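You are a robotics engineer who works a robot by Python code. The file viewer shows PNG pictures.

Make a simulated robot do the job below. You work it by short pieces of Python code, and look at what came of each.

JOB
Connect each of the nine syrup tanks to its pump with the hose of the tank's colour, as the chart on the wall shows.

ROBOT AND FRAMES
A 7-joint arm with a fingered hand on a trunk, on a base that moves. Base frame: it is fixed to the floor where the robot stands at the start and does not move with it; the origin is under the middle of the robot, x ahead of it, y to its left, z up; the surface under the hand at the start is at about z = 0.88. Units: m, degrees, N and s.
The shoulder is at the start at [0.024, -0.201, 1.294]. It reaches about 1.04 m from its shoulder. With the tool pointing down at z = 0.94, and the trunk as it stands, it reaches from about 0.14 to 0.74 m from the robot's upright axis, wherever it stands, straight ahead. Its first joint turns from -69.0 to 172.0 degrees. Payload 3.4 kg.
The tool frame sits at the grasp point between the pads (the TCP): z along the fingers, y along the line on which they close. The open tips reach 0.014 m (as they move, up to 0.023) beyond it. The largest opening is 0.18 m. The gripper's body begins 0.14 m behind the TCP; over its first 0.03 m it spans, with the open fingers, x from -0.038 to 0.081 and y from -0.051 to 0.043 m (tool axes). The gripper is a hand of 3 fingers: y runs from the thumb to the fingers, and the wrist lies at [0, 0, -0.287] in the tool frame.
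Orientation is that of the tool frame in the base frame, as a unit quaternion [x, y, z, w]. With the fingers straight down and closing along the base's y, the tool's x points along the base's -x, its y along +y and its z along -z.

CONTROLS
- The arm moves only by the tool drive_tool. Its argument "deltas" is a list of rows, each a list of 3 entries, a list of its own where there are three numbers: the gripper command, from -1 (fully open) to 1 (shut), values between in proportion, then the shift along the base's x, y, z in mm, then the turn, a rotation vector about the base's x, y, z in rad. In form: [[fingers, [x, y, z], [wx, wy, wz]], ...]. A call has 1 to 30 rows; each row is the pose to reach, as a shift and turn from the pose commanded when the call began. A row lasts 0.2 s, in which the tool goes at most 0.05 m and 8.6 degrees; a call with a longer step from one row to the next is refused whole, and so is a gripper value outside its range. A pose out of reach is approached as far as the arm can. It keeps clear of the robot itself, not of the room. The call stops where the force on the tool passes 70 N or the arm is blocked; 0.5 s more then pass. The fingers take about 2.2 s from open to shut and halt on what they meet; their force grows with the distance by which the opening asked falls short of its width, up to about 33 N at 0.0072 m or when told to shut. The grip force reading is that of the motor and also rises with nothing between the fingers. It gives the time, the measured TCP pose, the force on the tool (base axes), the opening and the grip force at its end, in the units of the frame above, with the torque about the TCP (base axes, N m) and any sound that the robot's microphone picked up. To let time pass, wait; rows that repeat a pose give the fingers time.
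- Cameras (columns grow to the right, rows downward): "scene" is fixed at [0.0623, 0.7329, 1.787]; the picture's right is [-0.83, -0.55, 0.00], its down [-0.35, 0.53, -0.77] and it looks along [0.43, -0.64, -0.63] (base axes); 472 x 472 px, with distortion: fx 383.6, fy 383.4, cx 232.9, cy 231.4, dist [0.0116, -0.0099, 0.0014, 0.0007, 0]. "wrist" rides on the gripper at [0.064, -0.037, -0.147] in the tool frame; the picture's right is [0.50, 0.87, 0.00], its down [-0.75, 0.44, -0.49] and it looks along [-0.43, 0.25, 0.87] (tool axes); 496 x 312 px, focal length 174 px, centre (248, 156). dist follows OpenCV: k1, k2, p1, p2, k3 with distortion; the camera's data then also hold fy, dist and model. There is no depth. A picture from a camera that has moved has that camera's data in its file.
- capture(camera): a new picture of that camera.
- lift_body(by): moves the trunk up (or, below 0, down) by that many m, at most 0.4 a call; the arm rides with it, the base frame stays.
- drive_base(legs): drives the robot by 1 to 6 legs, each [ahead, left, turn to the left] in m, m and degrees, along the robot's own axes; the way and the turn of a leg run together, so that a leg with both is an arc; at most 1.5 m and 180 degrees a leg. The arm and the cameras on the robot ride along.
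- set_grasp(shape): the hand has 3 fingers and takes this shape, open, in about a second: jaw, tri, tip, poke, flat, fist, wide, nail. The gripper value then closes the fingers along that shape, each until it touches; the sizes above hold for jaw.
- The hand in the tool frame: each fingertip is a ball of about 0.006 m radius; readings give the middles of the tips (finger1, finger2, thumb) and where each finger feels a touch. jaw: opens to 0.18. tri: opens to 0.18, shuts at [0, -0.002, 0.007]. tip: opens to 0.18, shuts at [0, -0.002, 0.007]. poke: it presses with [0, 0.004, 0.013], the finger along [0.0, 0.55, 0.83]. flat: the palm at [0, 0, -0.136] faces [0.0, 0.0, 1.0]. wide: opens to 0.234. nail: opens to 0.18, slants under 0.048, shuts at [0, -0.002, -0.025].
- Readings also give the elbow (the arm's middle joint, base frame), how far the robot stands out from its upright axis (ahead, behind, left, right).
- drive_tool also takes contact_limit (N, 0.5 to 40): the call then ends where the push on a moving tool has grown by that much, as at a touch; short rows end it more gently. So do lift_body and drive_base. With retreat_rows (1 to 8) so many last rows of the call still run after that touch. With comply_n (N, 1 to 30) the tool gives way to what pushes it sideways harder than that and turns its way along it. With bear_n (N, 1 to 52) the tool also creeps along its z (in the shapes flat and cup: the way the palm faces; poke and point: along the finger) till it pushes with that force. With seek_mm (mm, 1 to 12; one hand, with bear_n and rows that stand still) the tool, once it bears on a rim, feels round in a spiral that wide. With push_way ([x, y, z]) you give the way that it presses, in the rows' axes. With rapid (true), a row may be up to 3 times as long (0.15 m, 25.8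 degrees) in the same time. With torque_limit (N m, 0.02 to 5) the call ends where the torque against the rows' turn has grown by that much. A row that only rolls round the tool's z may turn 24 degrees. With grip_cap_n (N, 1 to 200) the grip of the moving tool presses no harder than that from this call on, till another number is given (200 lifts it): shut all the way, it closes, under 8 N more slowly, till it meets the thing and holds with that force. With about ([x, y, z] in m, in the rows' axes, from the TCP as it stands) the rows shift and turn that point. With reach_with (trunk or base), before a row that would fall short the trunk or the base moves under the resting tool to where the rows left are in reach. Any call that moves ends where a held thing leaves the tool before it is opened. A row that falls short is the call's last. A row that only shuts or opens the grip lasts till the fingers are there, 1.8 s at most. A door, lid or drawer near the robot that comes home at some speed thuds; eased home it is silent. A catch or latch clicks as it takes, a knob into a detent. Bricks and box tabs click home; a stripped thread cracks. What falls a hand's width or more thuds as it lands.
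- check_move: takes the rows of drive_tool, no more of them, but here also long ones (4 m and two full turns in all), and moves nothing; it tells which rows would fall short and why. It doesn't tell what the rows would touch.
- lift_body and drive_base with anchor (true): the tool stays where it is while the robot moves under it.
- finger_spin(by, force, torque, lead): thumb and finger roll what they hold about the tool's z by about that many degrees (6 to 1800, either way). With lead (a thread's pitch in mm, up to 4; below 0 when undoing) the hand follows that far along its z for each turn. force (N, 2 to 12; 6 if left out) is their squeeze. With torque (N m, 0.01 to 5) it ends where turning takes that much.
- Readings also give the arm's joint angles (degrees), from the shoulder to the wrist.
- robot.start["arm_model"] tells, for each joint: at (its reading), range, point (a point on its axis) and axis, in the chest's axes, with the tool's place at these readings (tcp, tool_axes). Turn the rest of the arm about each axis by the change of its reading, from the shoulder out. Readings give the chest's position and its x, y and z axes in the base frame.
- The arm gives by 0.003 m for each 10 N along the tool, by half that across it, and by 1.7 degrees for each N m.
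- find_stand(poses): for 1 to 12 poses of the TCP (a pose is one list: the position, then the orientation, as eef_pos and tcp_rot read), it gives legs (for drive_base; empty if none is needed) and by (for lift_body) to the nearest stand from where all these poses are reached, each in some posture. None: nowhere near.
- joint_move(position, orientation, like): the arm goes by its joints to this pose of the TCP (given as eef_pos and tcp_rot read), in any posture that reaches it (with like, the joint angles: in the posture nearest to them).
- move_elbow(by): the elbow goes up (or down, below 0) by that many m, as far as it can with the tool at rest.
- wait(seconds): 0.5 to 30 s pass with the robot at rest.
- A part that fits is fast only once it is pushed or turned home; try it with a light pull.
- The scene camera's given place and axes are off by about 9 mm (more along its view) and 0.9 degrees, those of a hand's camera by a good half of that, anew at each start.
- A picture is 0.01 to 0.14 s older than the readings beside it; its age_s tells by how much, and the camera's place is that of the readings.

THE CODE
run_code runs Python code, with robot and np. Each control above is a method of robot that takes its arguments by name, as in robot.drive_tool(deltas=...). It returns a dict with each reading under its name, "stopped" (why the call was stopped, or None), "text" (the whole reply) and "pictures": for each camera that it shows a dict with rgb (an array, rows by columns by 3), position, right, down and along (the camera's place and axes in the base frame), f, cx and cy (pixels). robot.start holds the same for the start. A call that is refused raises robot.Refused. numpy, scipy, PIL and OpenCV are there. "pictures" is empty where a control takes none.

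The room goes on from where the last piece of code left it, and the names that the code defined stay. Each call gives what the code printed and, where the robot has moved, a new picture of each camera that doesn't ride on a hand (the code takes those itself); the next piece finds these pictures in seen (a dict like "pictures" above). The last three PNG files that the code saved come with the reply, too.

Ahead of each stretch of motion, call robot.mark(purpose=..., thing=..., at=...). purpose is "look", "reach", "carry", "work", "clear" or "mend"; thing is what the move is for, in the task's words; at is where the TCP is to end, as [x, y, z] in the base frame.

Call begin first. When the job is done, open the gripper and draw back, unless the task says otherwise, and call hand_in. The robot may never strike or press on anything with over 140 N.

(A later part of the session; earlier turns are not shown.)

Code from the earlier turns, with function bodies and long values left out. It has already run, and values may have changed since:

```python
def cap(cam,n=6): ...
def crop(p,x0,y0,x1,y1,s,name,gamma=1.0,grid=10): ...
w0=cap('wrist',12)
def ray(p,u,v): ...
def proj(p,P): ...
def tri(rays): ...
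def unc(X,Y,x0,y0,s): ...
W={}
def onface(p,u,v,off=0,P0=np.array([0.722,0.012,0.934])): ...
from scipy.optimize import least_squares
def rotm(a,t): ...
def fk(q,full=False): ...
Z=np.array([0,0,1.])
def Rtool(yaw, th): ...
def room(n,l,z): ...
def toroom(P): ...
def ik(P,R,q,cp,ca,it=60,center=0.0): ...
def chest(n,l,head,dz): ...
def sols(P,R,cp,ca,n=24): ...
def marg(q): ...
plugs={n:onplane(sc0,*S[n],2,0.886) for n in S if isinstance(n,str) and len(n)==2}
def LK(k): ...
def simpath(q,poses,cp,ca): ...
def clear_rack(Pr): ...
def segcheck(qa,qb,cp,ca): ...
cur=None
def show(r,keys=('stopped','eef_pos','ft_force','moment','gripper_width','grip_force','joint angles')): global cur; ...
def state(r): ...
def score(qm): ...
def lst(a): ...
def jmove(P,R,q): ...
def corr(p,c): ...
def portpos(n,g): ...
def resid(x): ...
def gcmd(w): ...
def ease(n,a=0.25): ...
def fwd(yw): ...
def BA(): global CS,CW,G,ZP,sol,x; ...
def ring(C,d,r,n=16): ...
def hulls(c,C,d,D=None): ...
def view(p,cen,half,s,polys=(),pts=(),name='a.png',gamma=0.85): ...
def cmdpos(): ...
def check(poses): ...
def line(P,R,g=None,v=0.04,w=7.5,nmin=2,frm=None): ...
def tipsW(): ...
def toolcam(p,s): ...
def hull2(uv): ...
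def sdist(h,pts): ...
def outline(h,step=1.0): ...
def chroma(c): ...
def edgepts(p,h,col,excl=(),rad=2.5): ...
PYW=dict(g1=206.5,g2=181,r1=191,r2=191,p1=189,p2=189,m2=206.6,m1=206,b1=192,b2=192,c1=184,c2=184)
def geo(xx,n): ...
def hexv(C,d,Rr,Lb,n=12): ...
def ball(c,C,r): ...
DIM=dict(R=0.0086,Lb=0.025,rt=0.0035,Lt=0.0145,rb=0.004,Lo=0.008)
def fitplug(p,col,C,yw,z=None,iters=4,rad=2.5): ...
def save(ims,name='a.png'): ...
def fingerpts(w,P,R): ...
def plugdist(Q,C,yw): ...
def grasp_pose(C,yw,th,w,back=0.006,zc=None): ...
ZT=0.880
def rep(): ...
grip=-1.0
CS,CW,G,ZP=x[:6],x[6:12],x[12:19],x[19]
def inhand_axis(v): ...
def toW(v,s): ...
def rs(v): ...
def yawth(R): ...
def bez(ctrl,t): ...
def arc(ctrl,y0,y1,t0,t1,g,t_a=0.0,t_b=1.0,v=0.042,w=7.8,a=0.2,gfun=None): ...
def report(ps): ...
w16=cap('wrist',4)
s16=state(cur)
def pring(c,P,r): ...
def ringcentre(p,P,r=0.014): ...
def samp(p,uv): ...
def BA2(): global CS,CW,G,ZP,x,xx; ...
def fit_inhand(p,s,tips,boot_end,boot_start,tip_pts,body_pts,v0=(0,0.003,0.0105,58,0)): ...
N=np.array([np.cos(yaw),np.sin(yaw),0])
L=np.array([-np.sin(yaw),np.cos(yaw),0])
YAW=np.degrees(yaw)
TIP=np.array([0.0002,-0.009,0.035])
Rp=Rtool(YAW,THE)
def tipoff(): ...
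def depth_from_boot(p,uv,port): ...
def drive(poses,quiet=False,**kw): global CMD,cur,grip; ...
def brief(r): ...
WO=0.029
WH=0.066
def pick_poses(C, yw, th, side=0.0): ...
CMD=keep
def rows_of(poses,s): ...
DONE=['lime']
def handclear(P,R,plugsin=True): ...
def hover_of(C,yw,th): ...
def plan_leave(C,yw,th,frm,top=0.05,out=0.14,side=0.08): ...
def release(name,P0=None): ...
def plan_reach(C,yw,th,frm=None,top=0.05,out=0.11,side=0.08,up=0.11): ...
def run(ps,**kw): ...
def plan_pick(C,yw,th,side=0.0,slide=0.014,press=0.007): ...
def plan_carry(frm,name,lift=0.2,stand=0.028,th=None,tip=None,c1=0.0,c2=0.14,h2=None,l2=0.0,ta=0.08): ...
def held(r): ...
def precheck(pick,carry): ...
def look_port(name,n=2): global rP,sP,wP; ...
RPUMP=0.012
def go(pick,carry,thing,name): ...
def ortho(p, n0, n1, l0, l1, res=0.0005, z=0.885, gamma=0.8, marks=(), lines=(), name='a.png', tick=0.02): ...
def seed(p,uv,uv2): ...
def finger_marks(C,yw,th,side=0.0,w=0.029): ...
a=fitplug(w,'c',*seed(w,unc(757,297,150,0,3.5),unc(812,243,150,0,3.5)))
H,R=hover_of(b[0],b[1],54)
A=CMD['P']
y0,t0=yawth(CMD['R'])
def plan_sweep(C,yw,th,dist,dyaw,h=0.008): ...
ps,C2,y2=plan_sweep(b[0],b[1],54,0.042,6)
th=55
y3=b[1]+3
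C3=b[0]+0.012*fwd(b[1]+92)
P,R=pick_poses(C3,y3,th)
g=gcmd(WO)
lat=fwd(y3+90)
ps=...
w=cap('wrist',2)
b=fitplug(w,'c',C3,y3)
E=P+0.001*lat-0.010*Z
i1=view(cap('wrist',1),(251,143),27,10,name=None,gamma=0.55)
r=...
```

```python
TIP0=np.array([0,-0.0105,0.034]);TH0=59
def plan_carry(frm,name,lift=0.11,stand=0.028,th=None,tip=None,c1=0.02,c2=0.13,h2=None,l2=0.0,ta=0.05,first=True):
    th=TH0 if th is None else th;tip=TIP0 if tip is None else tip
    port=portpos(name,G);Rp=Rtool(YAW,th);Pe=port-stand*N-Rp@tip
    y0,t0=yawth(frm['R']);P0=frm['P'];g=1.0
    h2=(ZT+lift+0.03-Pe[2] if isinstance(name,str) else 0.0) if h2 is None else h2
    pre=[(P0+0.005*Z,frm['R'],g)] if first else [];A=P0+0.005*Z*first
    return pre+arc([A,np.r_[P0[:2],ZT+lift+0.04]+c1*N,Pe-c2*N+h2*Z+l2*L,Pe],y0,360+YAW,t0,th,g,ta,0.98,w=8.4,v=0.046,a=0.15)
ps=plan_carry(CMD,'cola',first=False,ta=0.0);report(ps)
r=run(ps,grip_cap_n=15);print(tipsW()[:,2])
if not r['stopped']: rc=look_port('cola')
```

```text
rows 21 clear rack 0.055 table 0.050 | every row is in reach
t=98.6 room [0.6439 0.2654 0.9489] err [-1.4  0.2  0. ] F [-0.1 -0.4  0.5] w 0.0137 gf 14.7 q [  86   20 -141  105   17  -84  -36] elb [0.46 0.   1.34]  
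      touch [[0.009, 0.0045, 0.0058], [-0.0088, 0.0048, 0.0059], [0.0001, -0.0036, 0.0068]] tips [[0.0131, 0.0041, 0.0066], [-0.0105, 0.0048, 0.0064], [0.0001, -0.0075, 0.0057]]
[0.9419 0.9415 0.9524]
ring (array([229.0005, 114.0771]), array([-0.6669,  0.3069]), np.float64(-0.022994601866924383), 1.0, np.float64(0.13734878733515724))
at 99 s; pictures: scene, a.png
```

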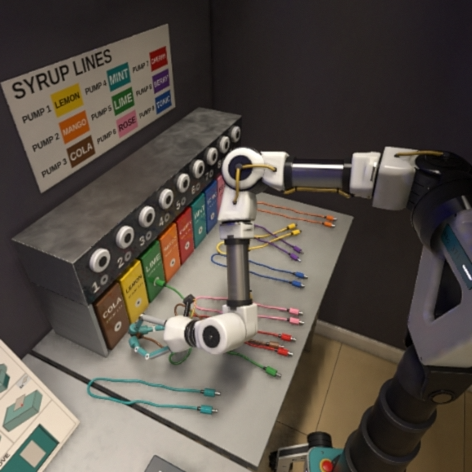

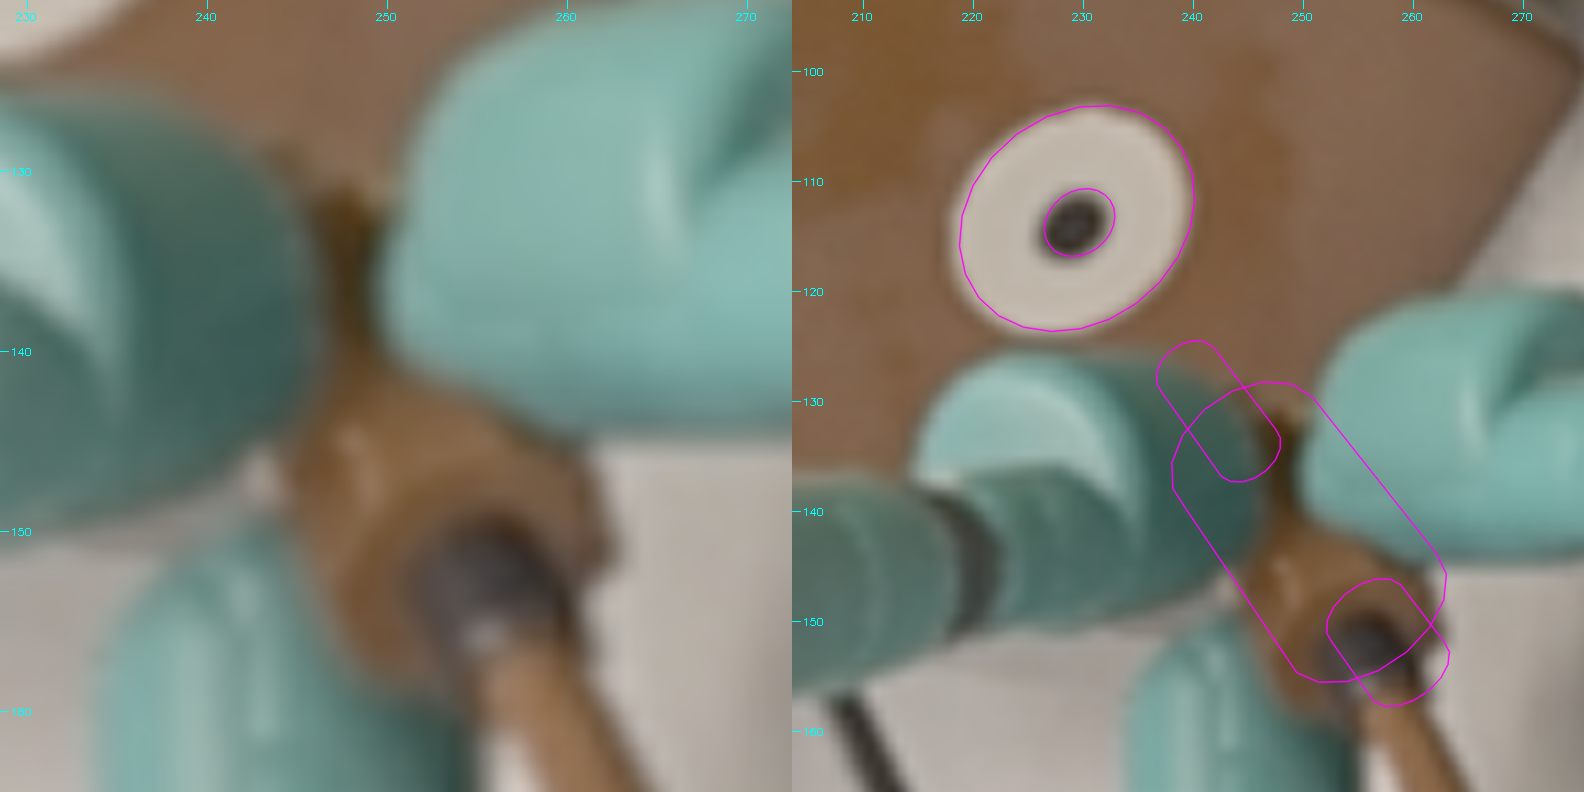

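```python
DIM.update(R=0.0080,rt=0.0033,Lt=0.0135,rb=0.0038,Lo=0.008)
def fit_inhand(p,s,tips,boot_end,boot_start,tip_pts,body_pts,v0=(0,0.003,0.0105,58,0),sy=2.0,verbose=True):
    cw=corr(p,CW)
    def rs(v):
        C,d=toW(v,s);Ct,dt=inhand_axis(v);h=hulls(cw,C,d)
        r=[(proj(cw,C-d*0.0204)[0]-boot_end)/0.5,(proj(cw,C-d*0.0124)[0]-boot_start)/0.6]
        dist=np.linalg.norm(np.cross(tips-Ct,dt),axis=1);r.append((dist-0.0122)/[0.0009,0.0009,0.001])
        if len(tip_pts): r.append(sdist(h[1],np.array(tip_pts,float))/0.6)
        if len(body_pts): r.append(sdist(h[0],np.array(body_pts,float))/0.5)
        r.append([v[4]/sy]);return np.concatenate(r)
    so=least_squares(rs,v0,x_scale=[.001,.001,.001,2,2]);v=so.x
    C,d=toW(v,s);Ct,dt=inhand_axis(v)
    if verbose: print(v,np.sqrt(np.diag(np.linalg.inv(so.jac.T@so.jac)))[3:],so.fun.round(1),'tip',Ct+0.026*dt)
    return v,view(p,(251,143),22,18,hulls(cw,C,d),name=None,gamma=0.55)
v16,_=fit_inhand(w16,s16,np.array([[0.0124, 0.0045, 0.0052], [-0.0117, 0.0055, 0.0064], [-0.0002, -0.0066, 0.005]]),[260.2,157.2],[256.2,152.3],[[243,127.2],[245.3,130]],[[263,149],[247.5,130],[249,154],[245,148]])
v,i1=fit_inhand(wP,sP,np.array(rP['fingertips']),[257.7,157.2],[255.2,152.6],[[244.7,128.6]],[[262.6,150.5],[248,131],[244.2,146.5],[247.5,156]],sy=4)
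sc=cap('scene',5);cs=corr(sc,CS);C,d=toW(v,sP);port=portpos('cola',G)
save([i1,view(sc,proj(cs,C)[0],18,22,hulls(cs,C,d)+[pring(cs,port,0.014)],name=None,gamma=0.65)])
view(sc,proj(cs,C)[0],18,22,name='b.png',gamma=0.65);
```

```text
[-0.0003  0.0041  0.0109 59.1333  1.501 ] [2.0981 1.3214] [-0.1 -0.3  0.4 -1.3  1.  -1.   0.  -0.5 -0.1 -0.9  0.3 -0.7 -0.4  0.8] tip [ 0.0004 -0.0092  0.0332]
[-0.0003  0.0049  0.007  69.1144  1.5791] [2.829  1.7605] [ 0.2  0.4 -0.2 -1.1  1.4 -2.3 -0.1 -1.2 -0.3  0.1 -1.1  0.8  0.4] tip [ 0.0004 -0.0043  0.0313]
at 99 s; pictures: a.png, b.png
```

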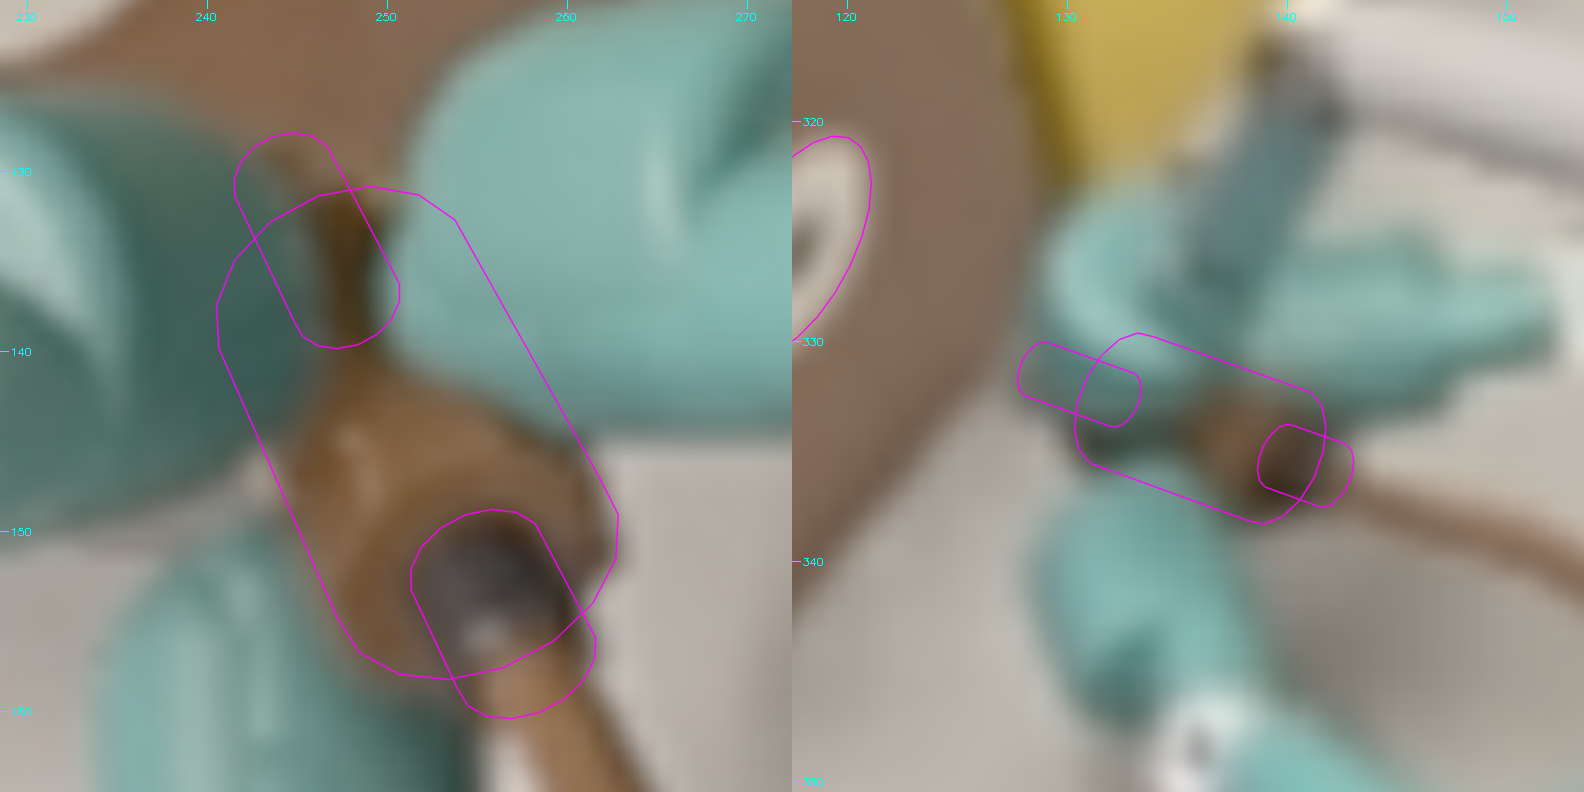

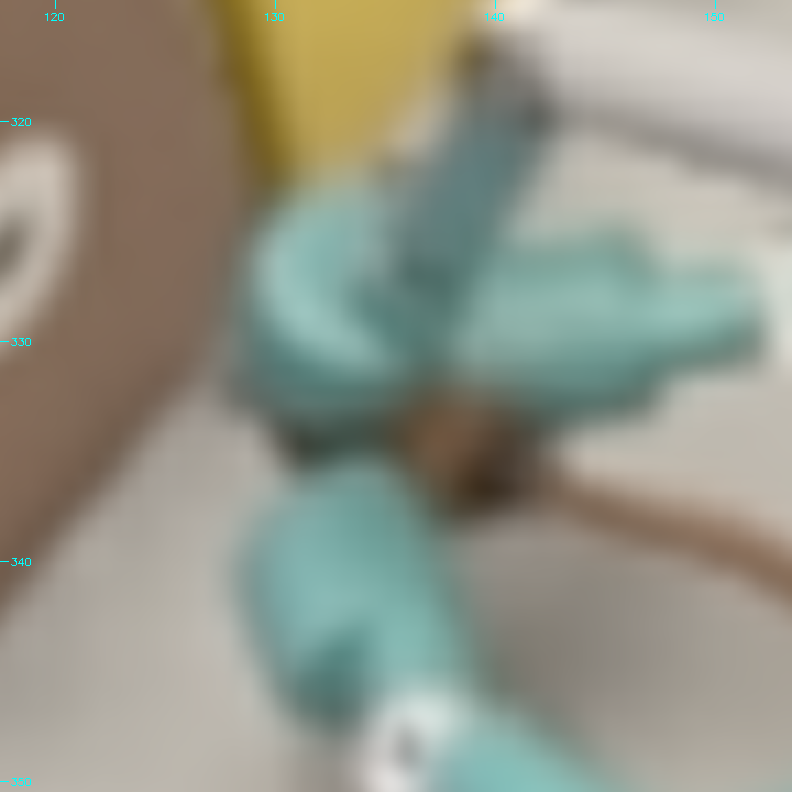

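```python
def port_meas(name,rc,p):
    P0=portpos(name,G)
    if rc is None: return P0
    o,d=ray(corr(p,CW),*rc[0]);return o+d*((P0-o)@N)/(d@N)
def enter(name,port_,v,thing,limit=5):
    global TIP,Rp,port
    port=port_;Ct,dt=inhand_axis(v);TIP=Ct+0.026*dt
    Rp=Rtool(YAW+0.5*v[4],v[3]-0.5)
    robot.mark(purpose='work',thing=thing,at=lst(port+0.011*N-Rp@TIP))
    r=drive(line(port-0.005*N-Rp@TIP,Rp,v=0.012,w=4),quiet=True);print('pre',tipoff())
    e=state(cur)['P']-CMD['P'];e-=N*(e@N)
    r=drive([(port+dn*N-Rp@TIP-0.7*e,Rp,grip) for dn in(-0.001,0.004,0.009,0.014,0.018)],contact_limit=limit);print('in',tipoff())
    return tipoff()[0]
def press(travel=0.021,lim=25,cap_=26):
    P=CMD['P'].copy()
    r=drive([(P+dn*N,Rp,1.0) for dn in np.r_[np.arange(0.005,travel,0.005),travel]],grip_cap_n=cap_,contact_limit=lim);print('pressed',tipoff())
    return r
d=enter('cola',port_meas('cola',rc,wP),v,'brown hose plug into the cola tank')
Pin=state(cur)['P'].copy()
if d>4: r=press()
w=cap('wrist',1);cw=corr(w,CW);view(w,(251,143),26,16,hulls(cw,port+N*(0.011-0.027),N)+[pring(cw,port,0.014)],gamma=0.55);
```

```text
pre [-5.  -0.1 -1. ]
t=101.7 room [0.6827 0.2664 0.9496] err [1.3 0.3 0.8] F [ 3.1 -1.7 -0.6] w 0.0145 gf 15.1 q [  76   23 -134   94    3  -87  -41] elb [ 0.45 -0.02  1.27] STOP stopped in row 5: the force on the tool changed by as much as was asked; th 
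      touch [[0.0091, 0.0053, 0.0059], [-0.0082, 0.005, 0.0067], [-0.0006, -0.0028, 0.0074]] tips [[0.0119, 0.006, 0.0055], [-0.0105, 0.0048, 0.0064], [0.0001, -0.0075, 0.0057]]
in [5.6 0.4 1.3]
t=103.3 room [0.6974 0.2655 0.9527] err [-4.9 -0.6  3.9] F [-8.9 -2.4  7.3] w 0.0141 gf 0.1 q [  70   25 -124   91   -2  -84  -48] elb [ 0.43 -0.04  1.25]  HEARD snap
pressed [20.3 -0.5  4.5]
at 103 s; pictures: scene, a.png
```

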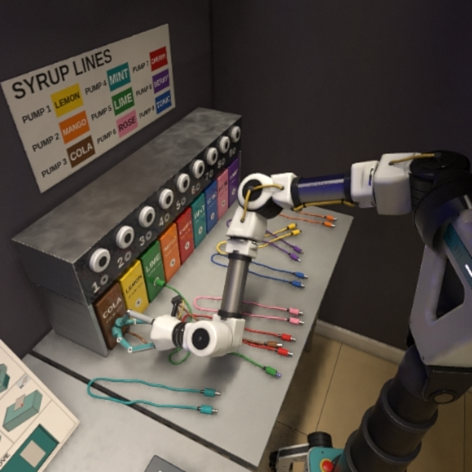

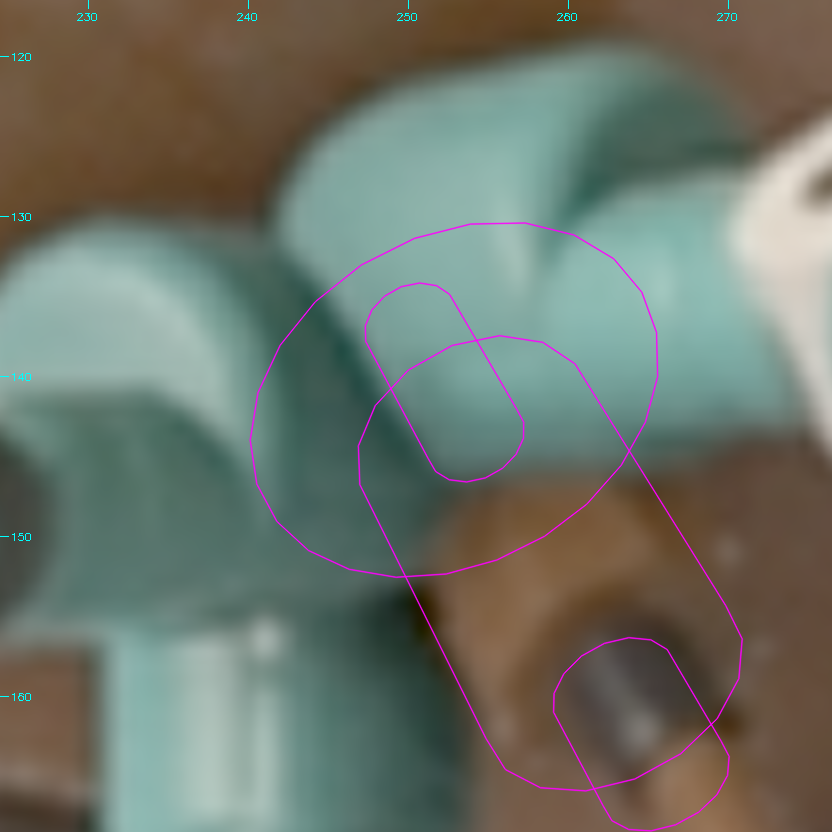

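```python
def release_slipped(name):
    s=state(cur);R=CMD['R'];P0=s['P'];g=gcmd(WO);E=P0-0.045*N+0.015*Z
    robot.mark(purpose='clear',thing=name,at=lst(E))
    return drive([(P0-0.006*N,R,grip),(P0-0.016*N+0.002*Z,R,g),(P0-0.032*N+0.008*Z,R,g),(E,R,g)])
def seated_view(port,n=2):
    w=cap('wrist',n);cw=corr(w,CW);return w,view(w,proj(cw,port-0.015*N)[0],30,11,hulls(cw,port+N*(0.011-0.027),N)+[pring(cw,port,0.014)],name=None,gamma=0.6)
release_slipped('brown hose plug in the cola tank');DONE.append('cola')
w,im=seated_view(port);save([im])
sc=cap('scene',5);crop(sc,90,190,350,430,4.5,'b.png',0.9);
```

```text
t=104.7 room [0.6526 0.2651 0.9682] err [ 0.2 -0.4  0.5] F [-1.1 -1.   0. ] w 0.0306 gf 0.1 q [  69   27 -124  100   -3  -92  -49] elb [ 0.43 -0.05  1.25]
at 105 s; pictures: scene, a.png, b.png
```

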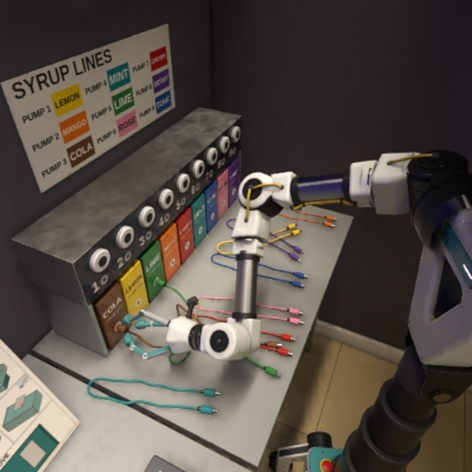

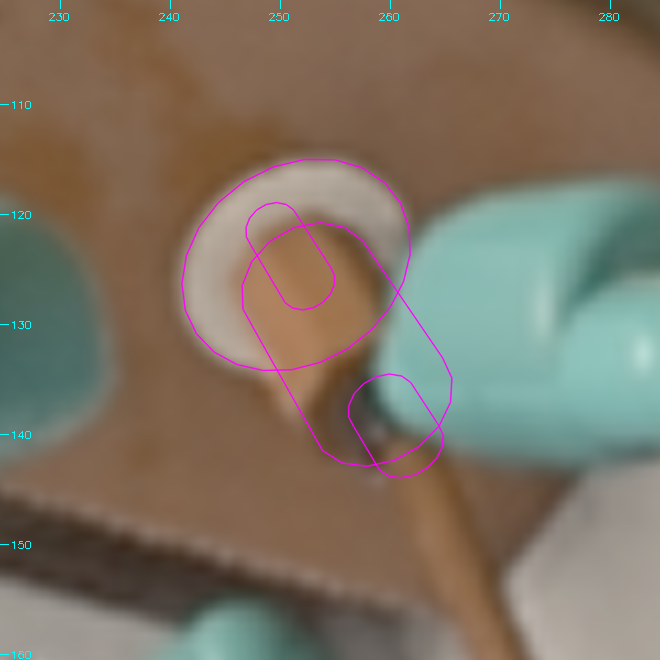

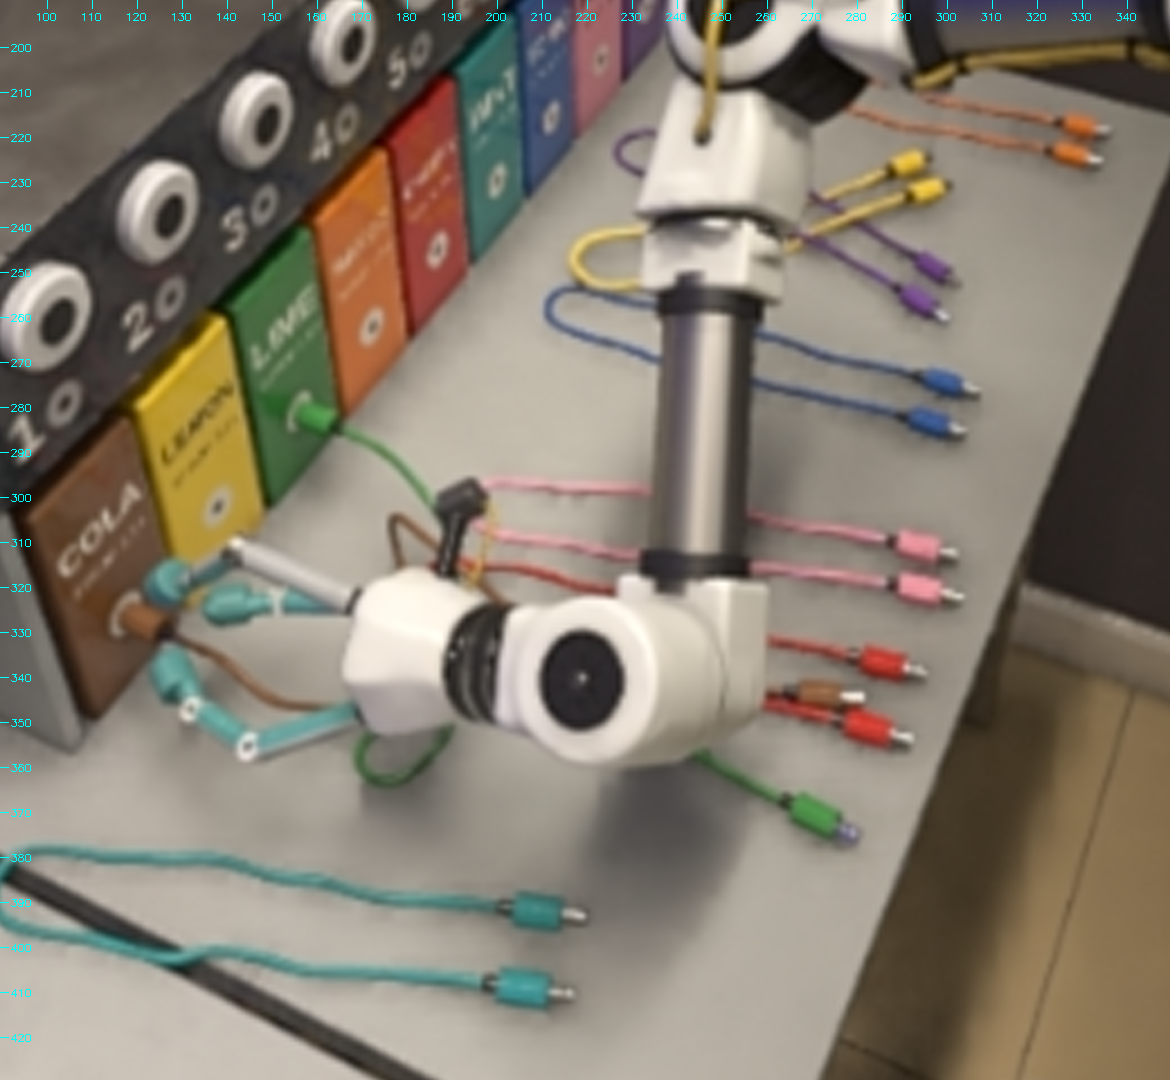

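```python
a=seed(w0,W['y1'],unc(478,366,140,50,5));print(a,plugs['y1'])
ps=plan_reach(plugs['y1'],a[1],52,out=0.12,up=0.14,top=0.10,side=0.05);report(ps)
if 'every row' in check(ps[:30]):
    robot.mark(purpose='reach',thing='yellow lemon hose plug',at=lst(plugs['y1']))
    r=run(ps)
    w=cap('wrist',4);a=fitplug(w,'y',plugs['y1'],a[1],rad=4);print(a[:3],toroom(a[0]))
    ortho(w,0.34,0.70,-0.52,-0.16,res=0.0004,marks=finger_marks(a[0],a[1],52));save([a[3]],'b.png')
    sc=cap('scene',4);crop(sc,90,190,350,430,4.5,'c.png',0.9)
```

```text
(array([ 0.5029, -0.331 ,  0.8881]), np.float64(240.7808907530829)) [ 0.502  -0.3319  0.8881]
rows 29 clear rack 0.046 table 0.051 | every row is in reach
t=110.9 room [ 0.4566 -0.392   0.9391] err [ 0.3 -1.2 -0.8] F [ 0.7 -0.1 -0.8] w 0.065 gf 0.0 q [  81   73 -124   92   77  -99   -6] elb [ 0.33 -0.32  1.36]  
(array([ 0.4972, -0.3319,  0.8881]), np.float64(241.4870980424571), 27) [ 0.4409 -0.4037  0.8881]
at 111 s; pictures: scene, a.png, b.png, c.png
```

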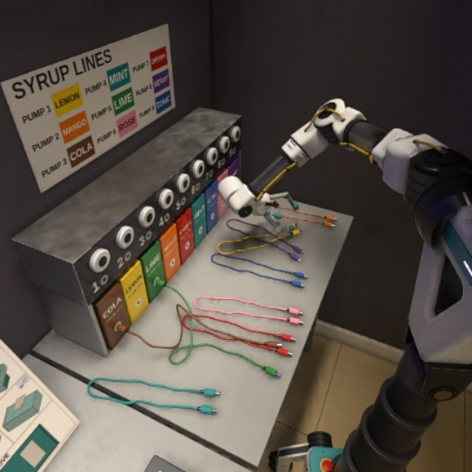

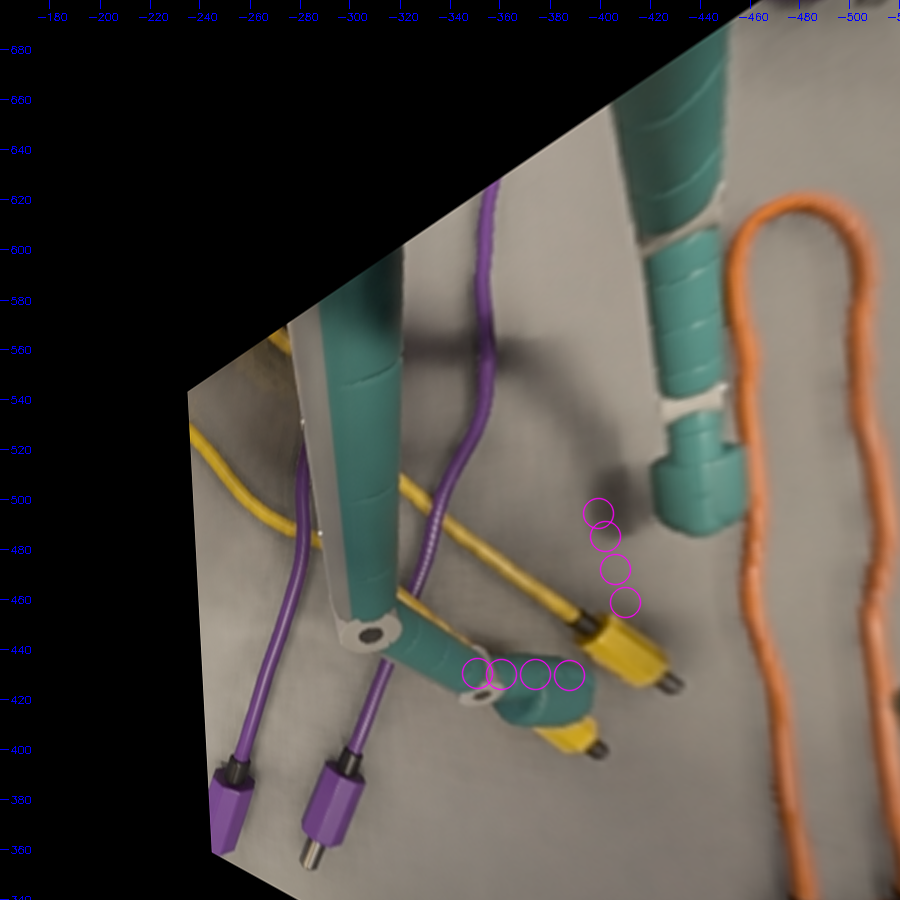

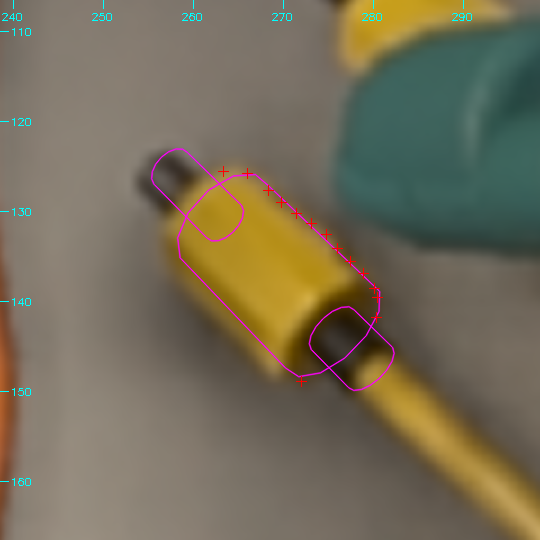

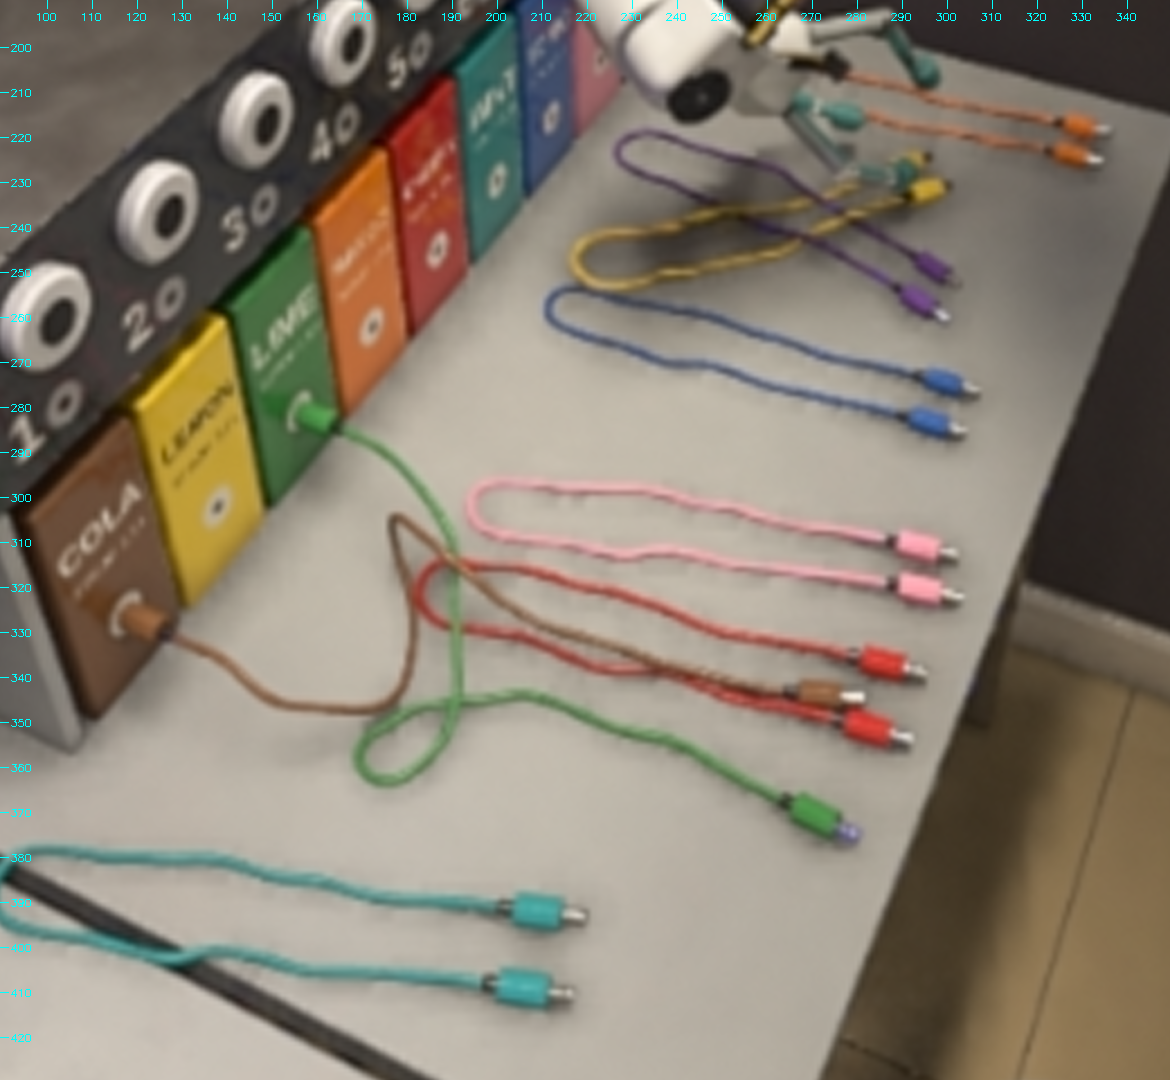

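```python
plugs['y1'],PYW['y1']=a[0],a[1]
a=fitplug(w,'v',room(0.377,-0.292,ZP),170,rad=4);print(a[:3],toroom(a[0]))
def plan_hop(C,yw,th,up=0.03,back=0.02):
    H,R=hover_of(C,yw,th);A=CMD['P'];y0,t0=yawth(CMD['R'])
    return arc([A,A+up*Z-back*N,H+up*Z-back*N,H],y0,yw,t0,th,gcmd(WH),w=8.4,a=0.2)
def hover_look(col,C,yw,th,half=0.11,rad=4):
    global wH
    wH=cap('wrist',4);a=fitplug(wH,col,C,yw,rad=rad);print(a[:3],toroom(a[0]));q=toroom(a[0])
    o=ortho(wH,q[0]-0.07,q[0]+0.146,q[1]-half,q[1]+half,res=0.0004,marks=finger_marks(a[0],a[1],th),name=None)
    save([a[3],o[:540]]);return a
ps=plan_hop(a[0],a[1],52);report(ps)
robot.mark(purpose='reach',thing='violet berry hose plug',at=lst(a[0]))
r=run(ps);a=hover_look('v',a[0],a[1],52)
```

```text
(array([ 0.4202, -0.2307,  0.8881]), np.float64(168.83635646685775), 87) [ 0.3802 -0.2919  0.8881]
rows 11 clear rack 0.006 table 0.051 | every row is in reach
t=114.2 room [ 0.3964 -0.2977  0.9408] err [-0.   0.1  0.9] F [ 0.9 -0.   0.8] w 0.065 gf 0.0 q [  78   76 -116   68  127 -100   25] elb [ 0.32 -0.33  1.35]  
(array([ 0.4202, -0.2298,  0.8881]), np.float64(166.00898698055047), 44) [ 0.3803 -0.2911  0.8881]
at 114 s; pictures: scene, a.png
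```

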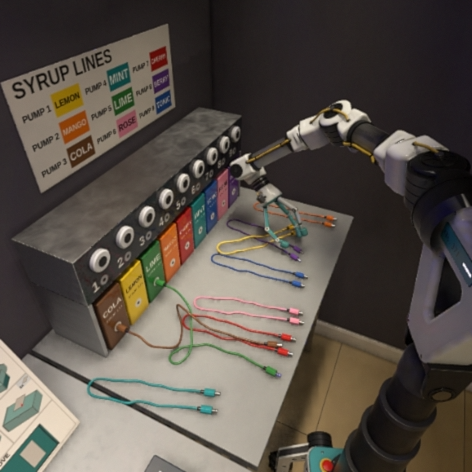

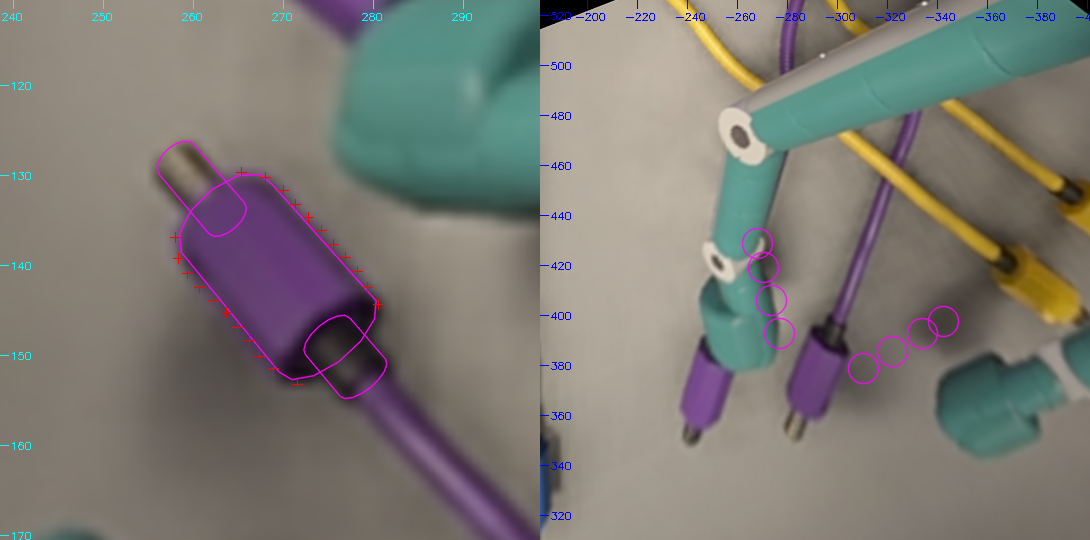

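```python
def pick_poses(C,yw,th,side=0.0):
    P,R=grasp_pose(C,yw,th,WO,back=0.0065,zc=0.8873)
    return P+side*fwd(yw+90),R
TIP0=np.array([0,-0.0095,0.034]);TH0=60
def go(pick,carry,thing,name,cap_=11):
    r=drive(pick,grip_cap_n=8);print('      W',tipsW()[:,2].round(4))
    if r['stopped'] or not held(r): print('NOT HELD');return False
    robot.mark(purpose='carry',thing=thing,at=lst(carry[-1][0]))
    r=run(carry,grip_cap_n=cap_);print('      W',tipsW()[:,2].round(4))
    return r['stopped'] is None
def precheck(pick,carry):
    cl=np.array([handclear(P,R) for P,R,g in pick+carry])
    sub=[pick[-1]]+carry[1:][-29:];t=check(sub)
    print('pick rows',len(pick),'carry rows',len(carry),'clear %.3f %.3f'%tuple(cl.min(0)),'|',t.split('\nfingertips')[0])
    return 'every row' in t and cl[:,0].min()>0.008
def look_port(name,n=2):
    global wP,sP,rP
    wP=cap('wrist',n);sP=state(cur);rP=cur;port=portpos(name,G);cw=corr(wP,CW)
    rc=ringcentre(wP,port,0.014 if isinstance(name,str) else RPUMP);print('ring',rc)
    save([view(wP,(251,143),22,18,name=None,gamma=0.55),view(wP,(240,130),66,6,[pring(cw,port,0.0042),pring(cw,port,0.014 if isinstance(name,str) else RPUMP)],name=None,gamma=0.6)])
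    return rc
def pick_carry(a,th,name,thing,side=0.0,slide=0.010,cap_=11,**kw):
    global rc
    pick=plan_pick(a[0],a[1],th,side=side,slide=slide);carry=plan_carry(dict(P=pick[-1][0],R=pick[-1][1]),name,**kw)
    if precheck(pick,carry):
        if go(pick,carry,thing,name,cap_): rc=look_port(name)
        else: view(cap('wrist',2),(255,140),50,10,gamma=0.6)
pick_carry(a,52,'berry','violet hose plug to the berry tank',side=0.001,lift=0.13,c1=-0.04,c2=0.17,l2=-0.04)
```

```text
pick rows 11 carry rows 32 clear 0.026 0.004 | every row is in reach
t=116.8 room [ 0.3885 -0.2949  0.8941] err [ 2.4 -0.3  1.2] F [ 2.  -1.1  3.4] w 0.0213 gf 8.3 q [  70   71 -117   61  132  -95   20] elb [ 0.33 -0.31  1.33]  
      touch [[0.0092, 0.0055, 0.0063], [-0.0081, 0.0049, 0.0064], [-0.0006, -0.009, 0.0076]] tips [[0.0132, 0.0048, 0.006], [-0.0116, 0.0036, 0.006], [-0.0004, -0.0121, 0.0051]]
      W [0.8866 0.8876 0.9005]
t=119.8 room [ 0.3909 -0.3322  0.9916] err [0.2 0.6 0.7] F [-0.   1.  -0.4] w 0.0108 gf 10.8 q [  88   78 -121   97   96 -110   12] elb [ 0.31 -0.33  1.37] STOP stopped in row 13: the held thing left the tool; the commanded pose is now  HEARD thud, thud
      W [0.9872 0.9868 0.9921]
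at 120 s; pictures: scene, a.png
```

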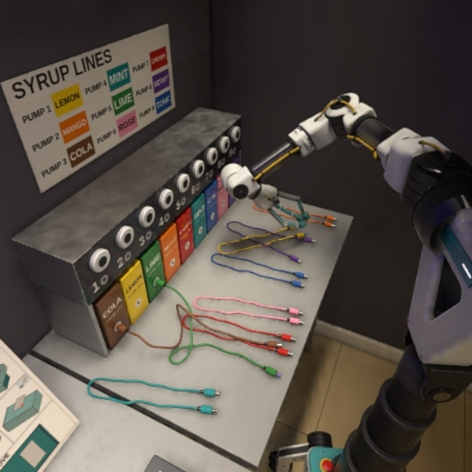

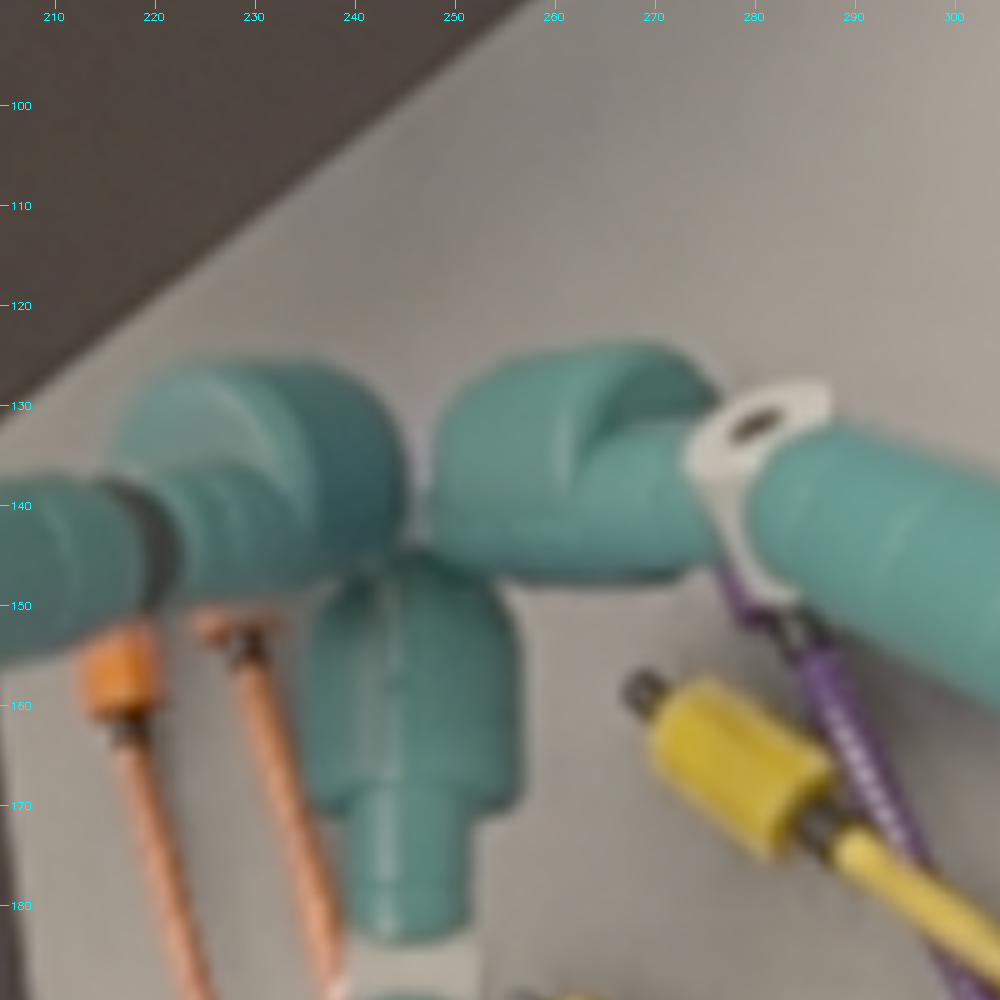

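```python
w=cap('wrist',4);sc=cap('scene',6)
ortho(w,0.26,0.70,-0.56,-0.10,res=0.0005);crop(sc,200,190,350,300,7,'b.png',0.9);print(cur['text'])
```

```text
time: 119.8
eef_pos: [0.4369, -0.2689, 0.9916]
tcp_rot: [0.393, 0.798, -0.409, -0.201]
ft_force: [-0.2, 1.0, -0.4]
moment: [0.0, -0.01, -0.03]
gripper_width: 0.0108
grip_force: 10.8
shape: tri
fingertips: [[0.005, 0.0017, 0.0051], [-0.0041, 0.0023, 0.0051], [-0.0001, -0.0036, 0.0041]]
joint angles: [87.9, 78.2, -120.9, 97.1, 95.9, -110.5, 11.9]
elbow: [0.3568, -0.2831, 1.3676]
joints allow a turn about the tool's z of: [160.0, -180.0]
trunk travel left (down, up): [-0.495, 0.047]
robot x, y, heading: [-0.0387, 0.1468, 30.2]
stands out: [0.494, 0.285, 0.269, 0.65]
chest position: [-0.0311, 0.1411, 1.3877]
chest axes: [[0.865, 0.5017, -0.0038], [-0.5016, 0.865, 0.0066], [0.0066, -0.0038, 1.0]]
heard: thud, thud
stopped in row 13: the held thing left the tool; the commanded pose is now the measured one
at 120 s; pictures: a.png, b.png
```

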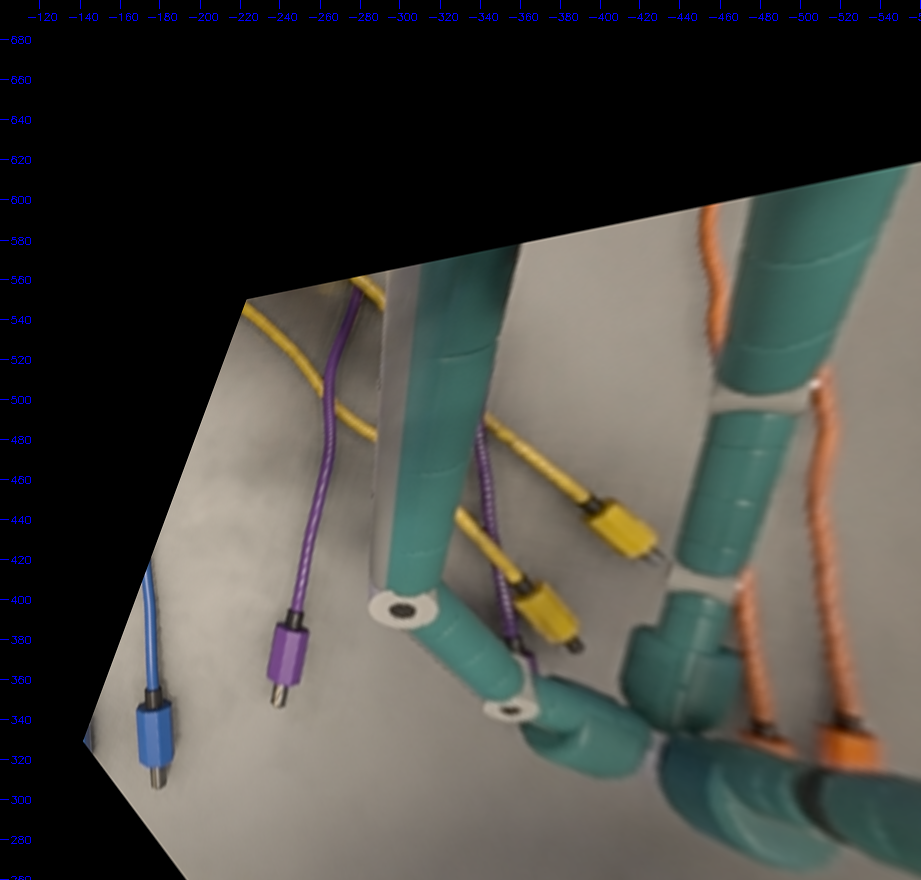

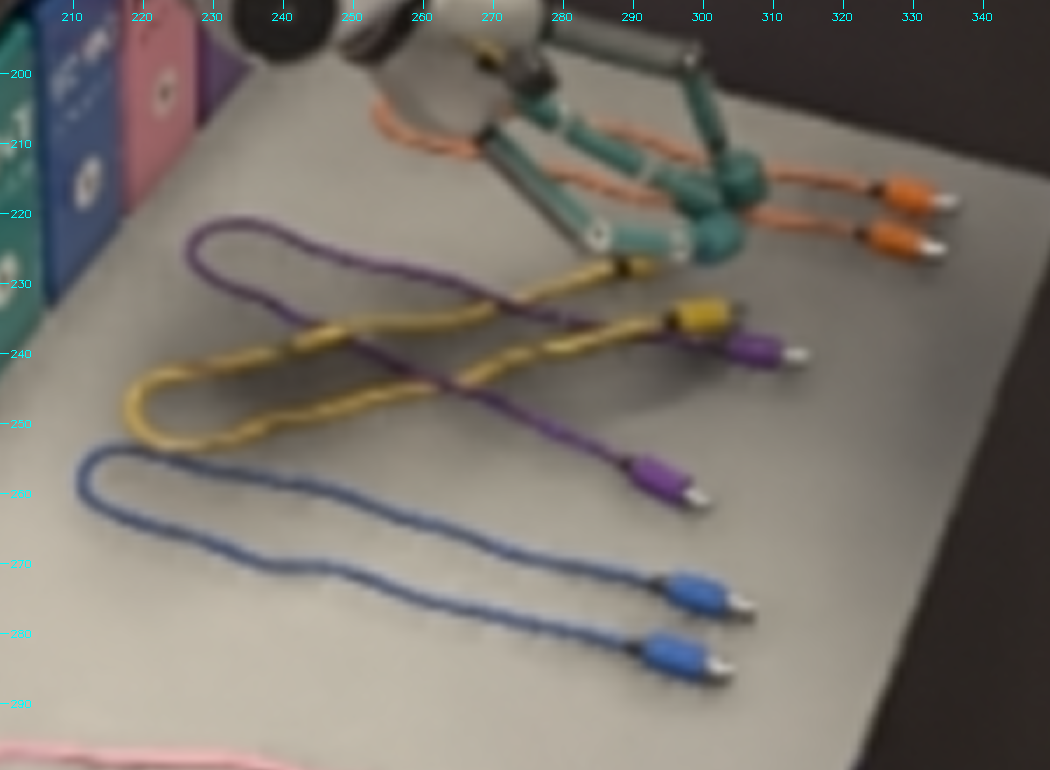

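```python
a=fitplug(w,'y',room(0.39,-0.375,ZP),232,rad=4);print(a[:3],toroom(a[0]))
ps=plan_hop(a[0],a[1],52,up=0.0,back=0.0);report(ps)
robot.mark(purpose='mend',thing='yellow lemon hose plug',at=lst(a[0]))
r=run(ps);a=hover_look('y',a[0],a[1],52)
ortho(wH,0.30,0.54,-0.50,-0.22,res=0.0003,name='b.png',marks=finger_marks(a[0],a[1],52));
```

```text
(array([ 0.4477, -0.3063,  0.8881]), np.float64(227.8808820324706), 23) [ 0.3959 -0.3709  0.8881]
rows 4 clear rack 0.040 table 0.051 | every row is in reach
t=121.6 room [ 0.4108 -0.3591  0.9407] err [ 0.3 -0.   0.8] F [0.4 0.4 0.3] w 0.0651 gf 0.1 q [  82   75 -123   95   87 -102    4] elb [ 0.32 -0.32  1.35]  
(array([ 0.4478, -0.3061,  0.8881]), np.float64(226.4034461920047), 27) [ 0.396  -0.3706  0.8881]
at 122 s; pictures: scene, a.png, b.png
```

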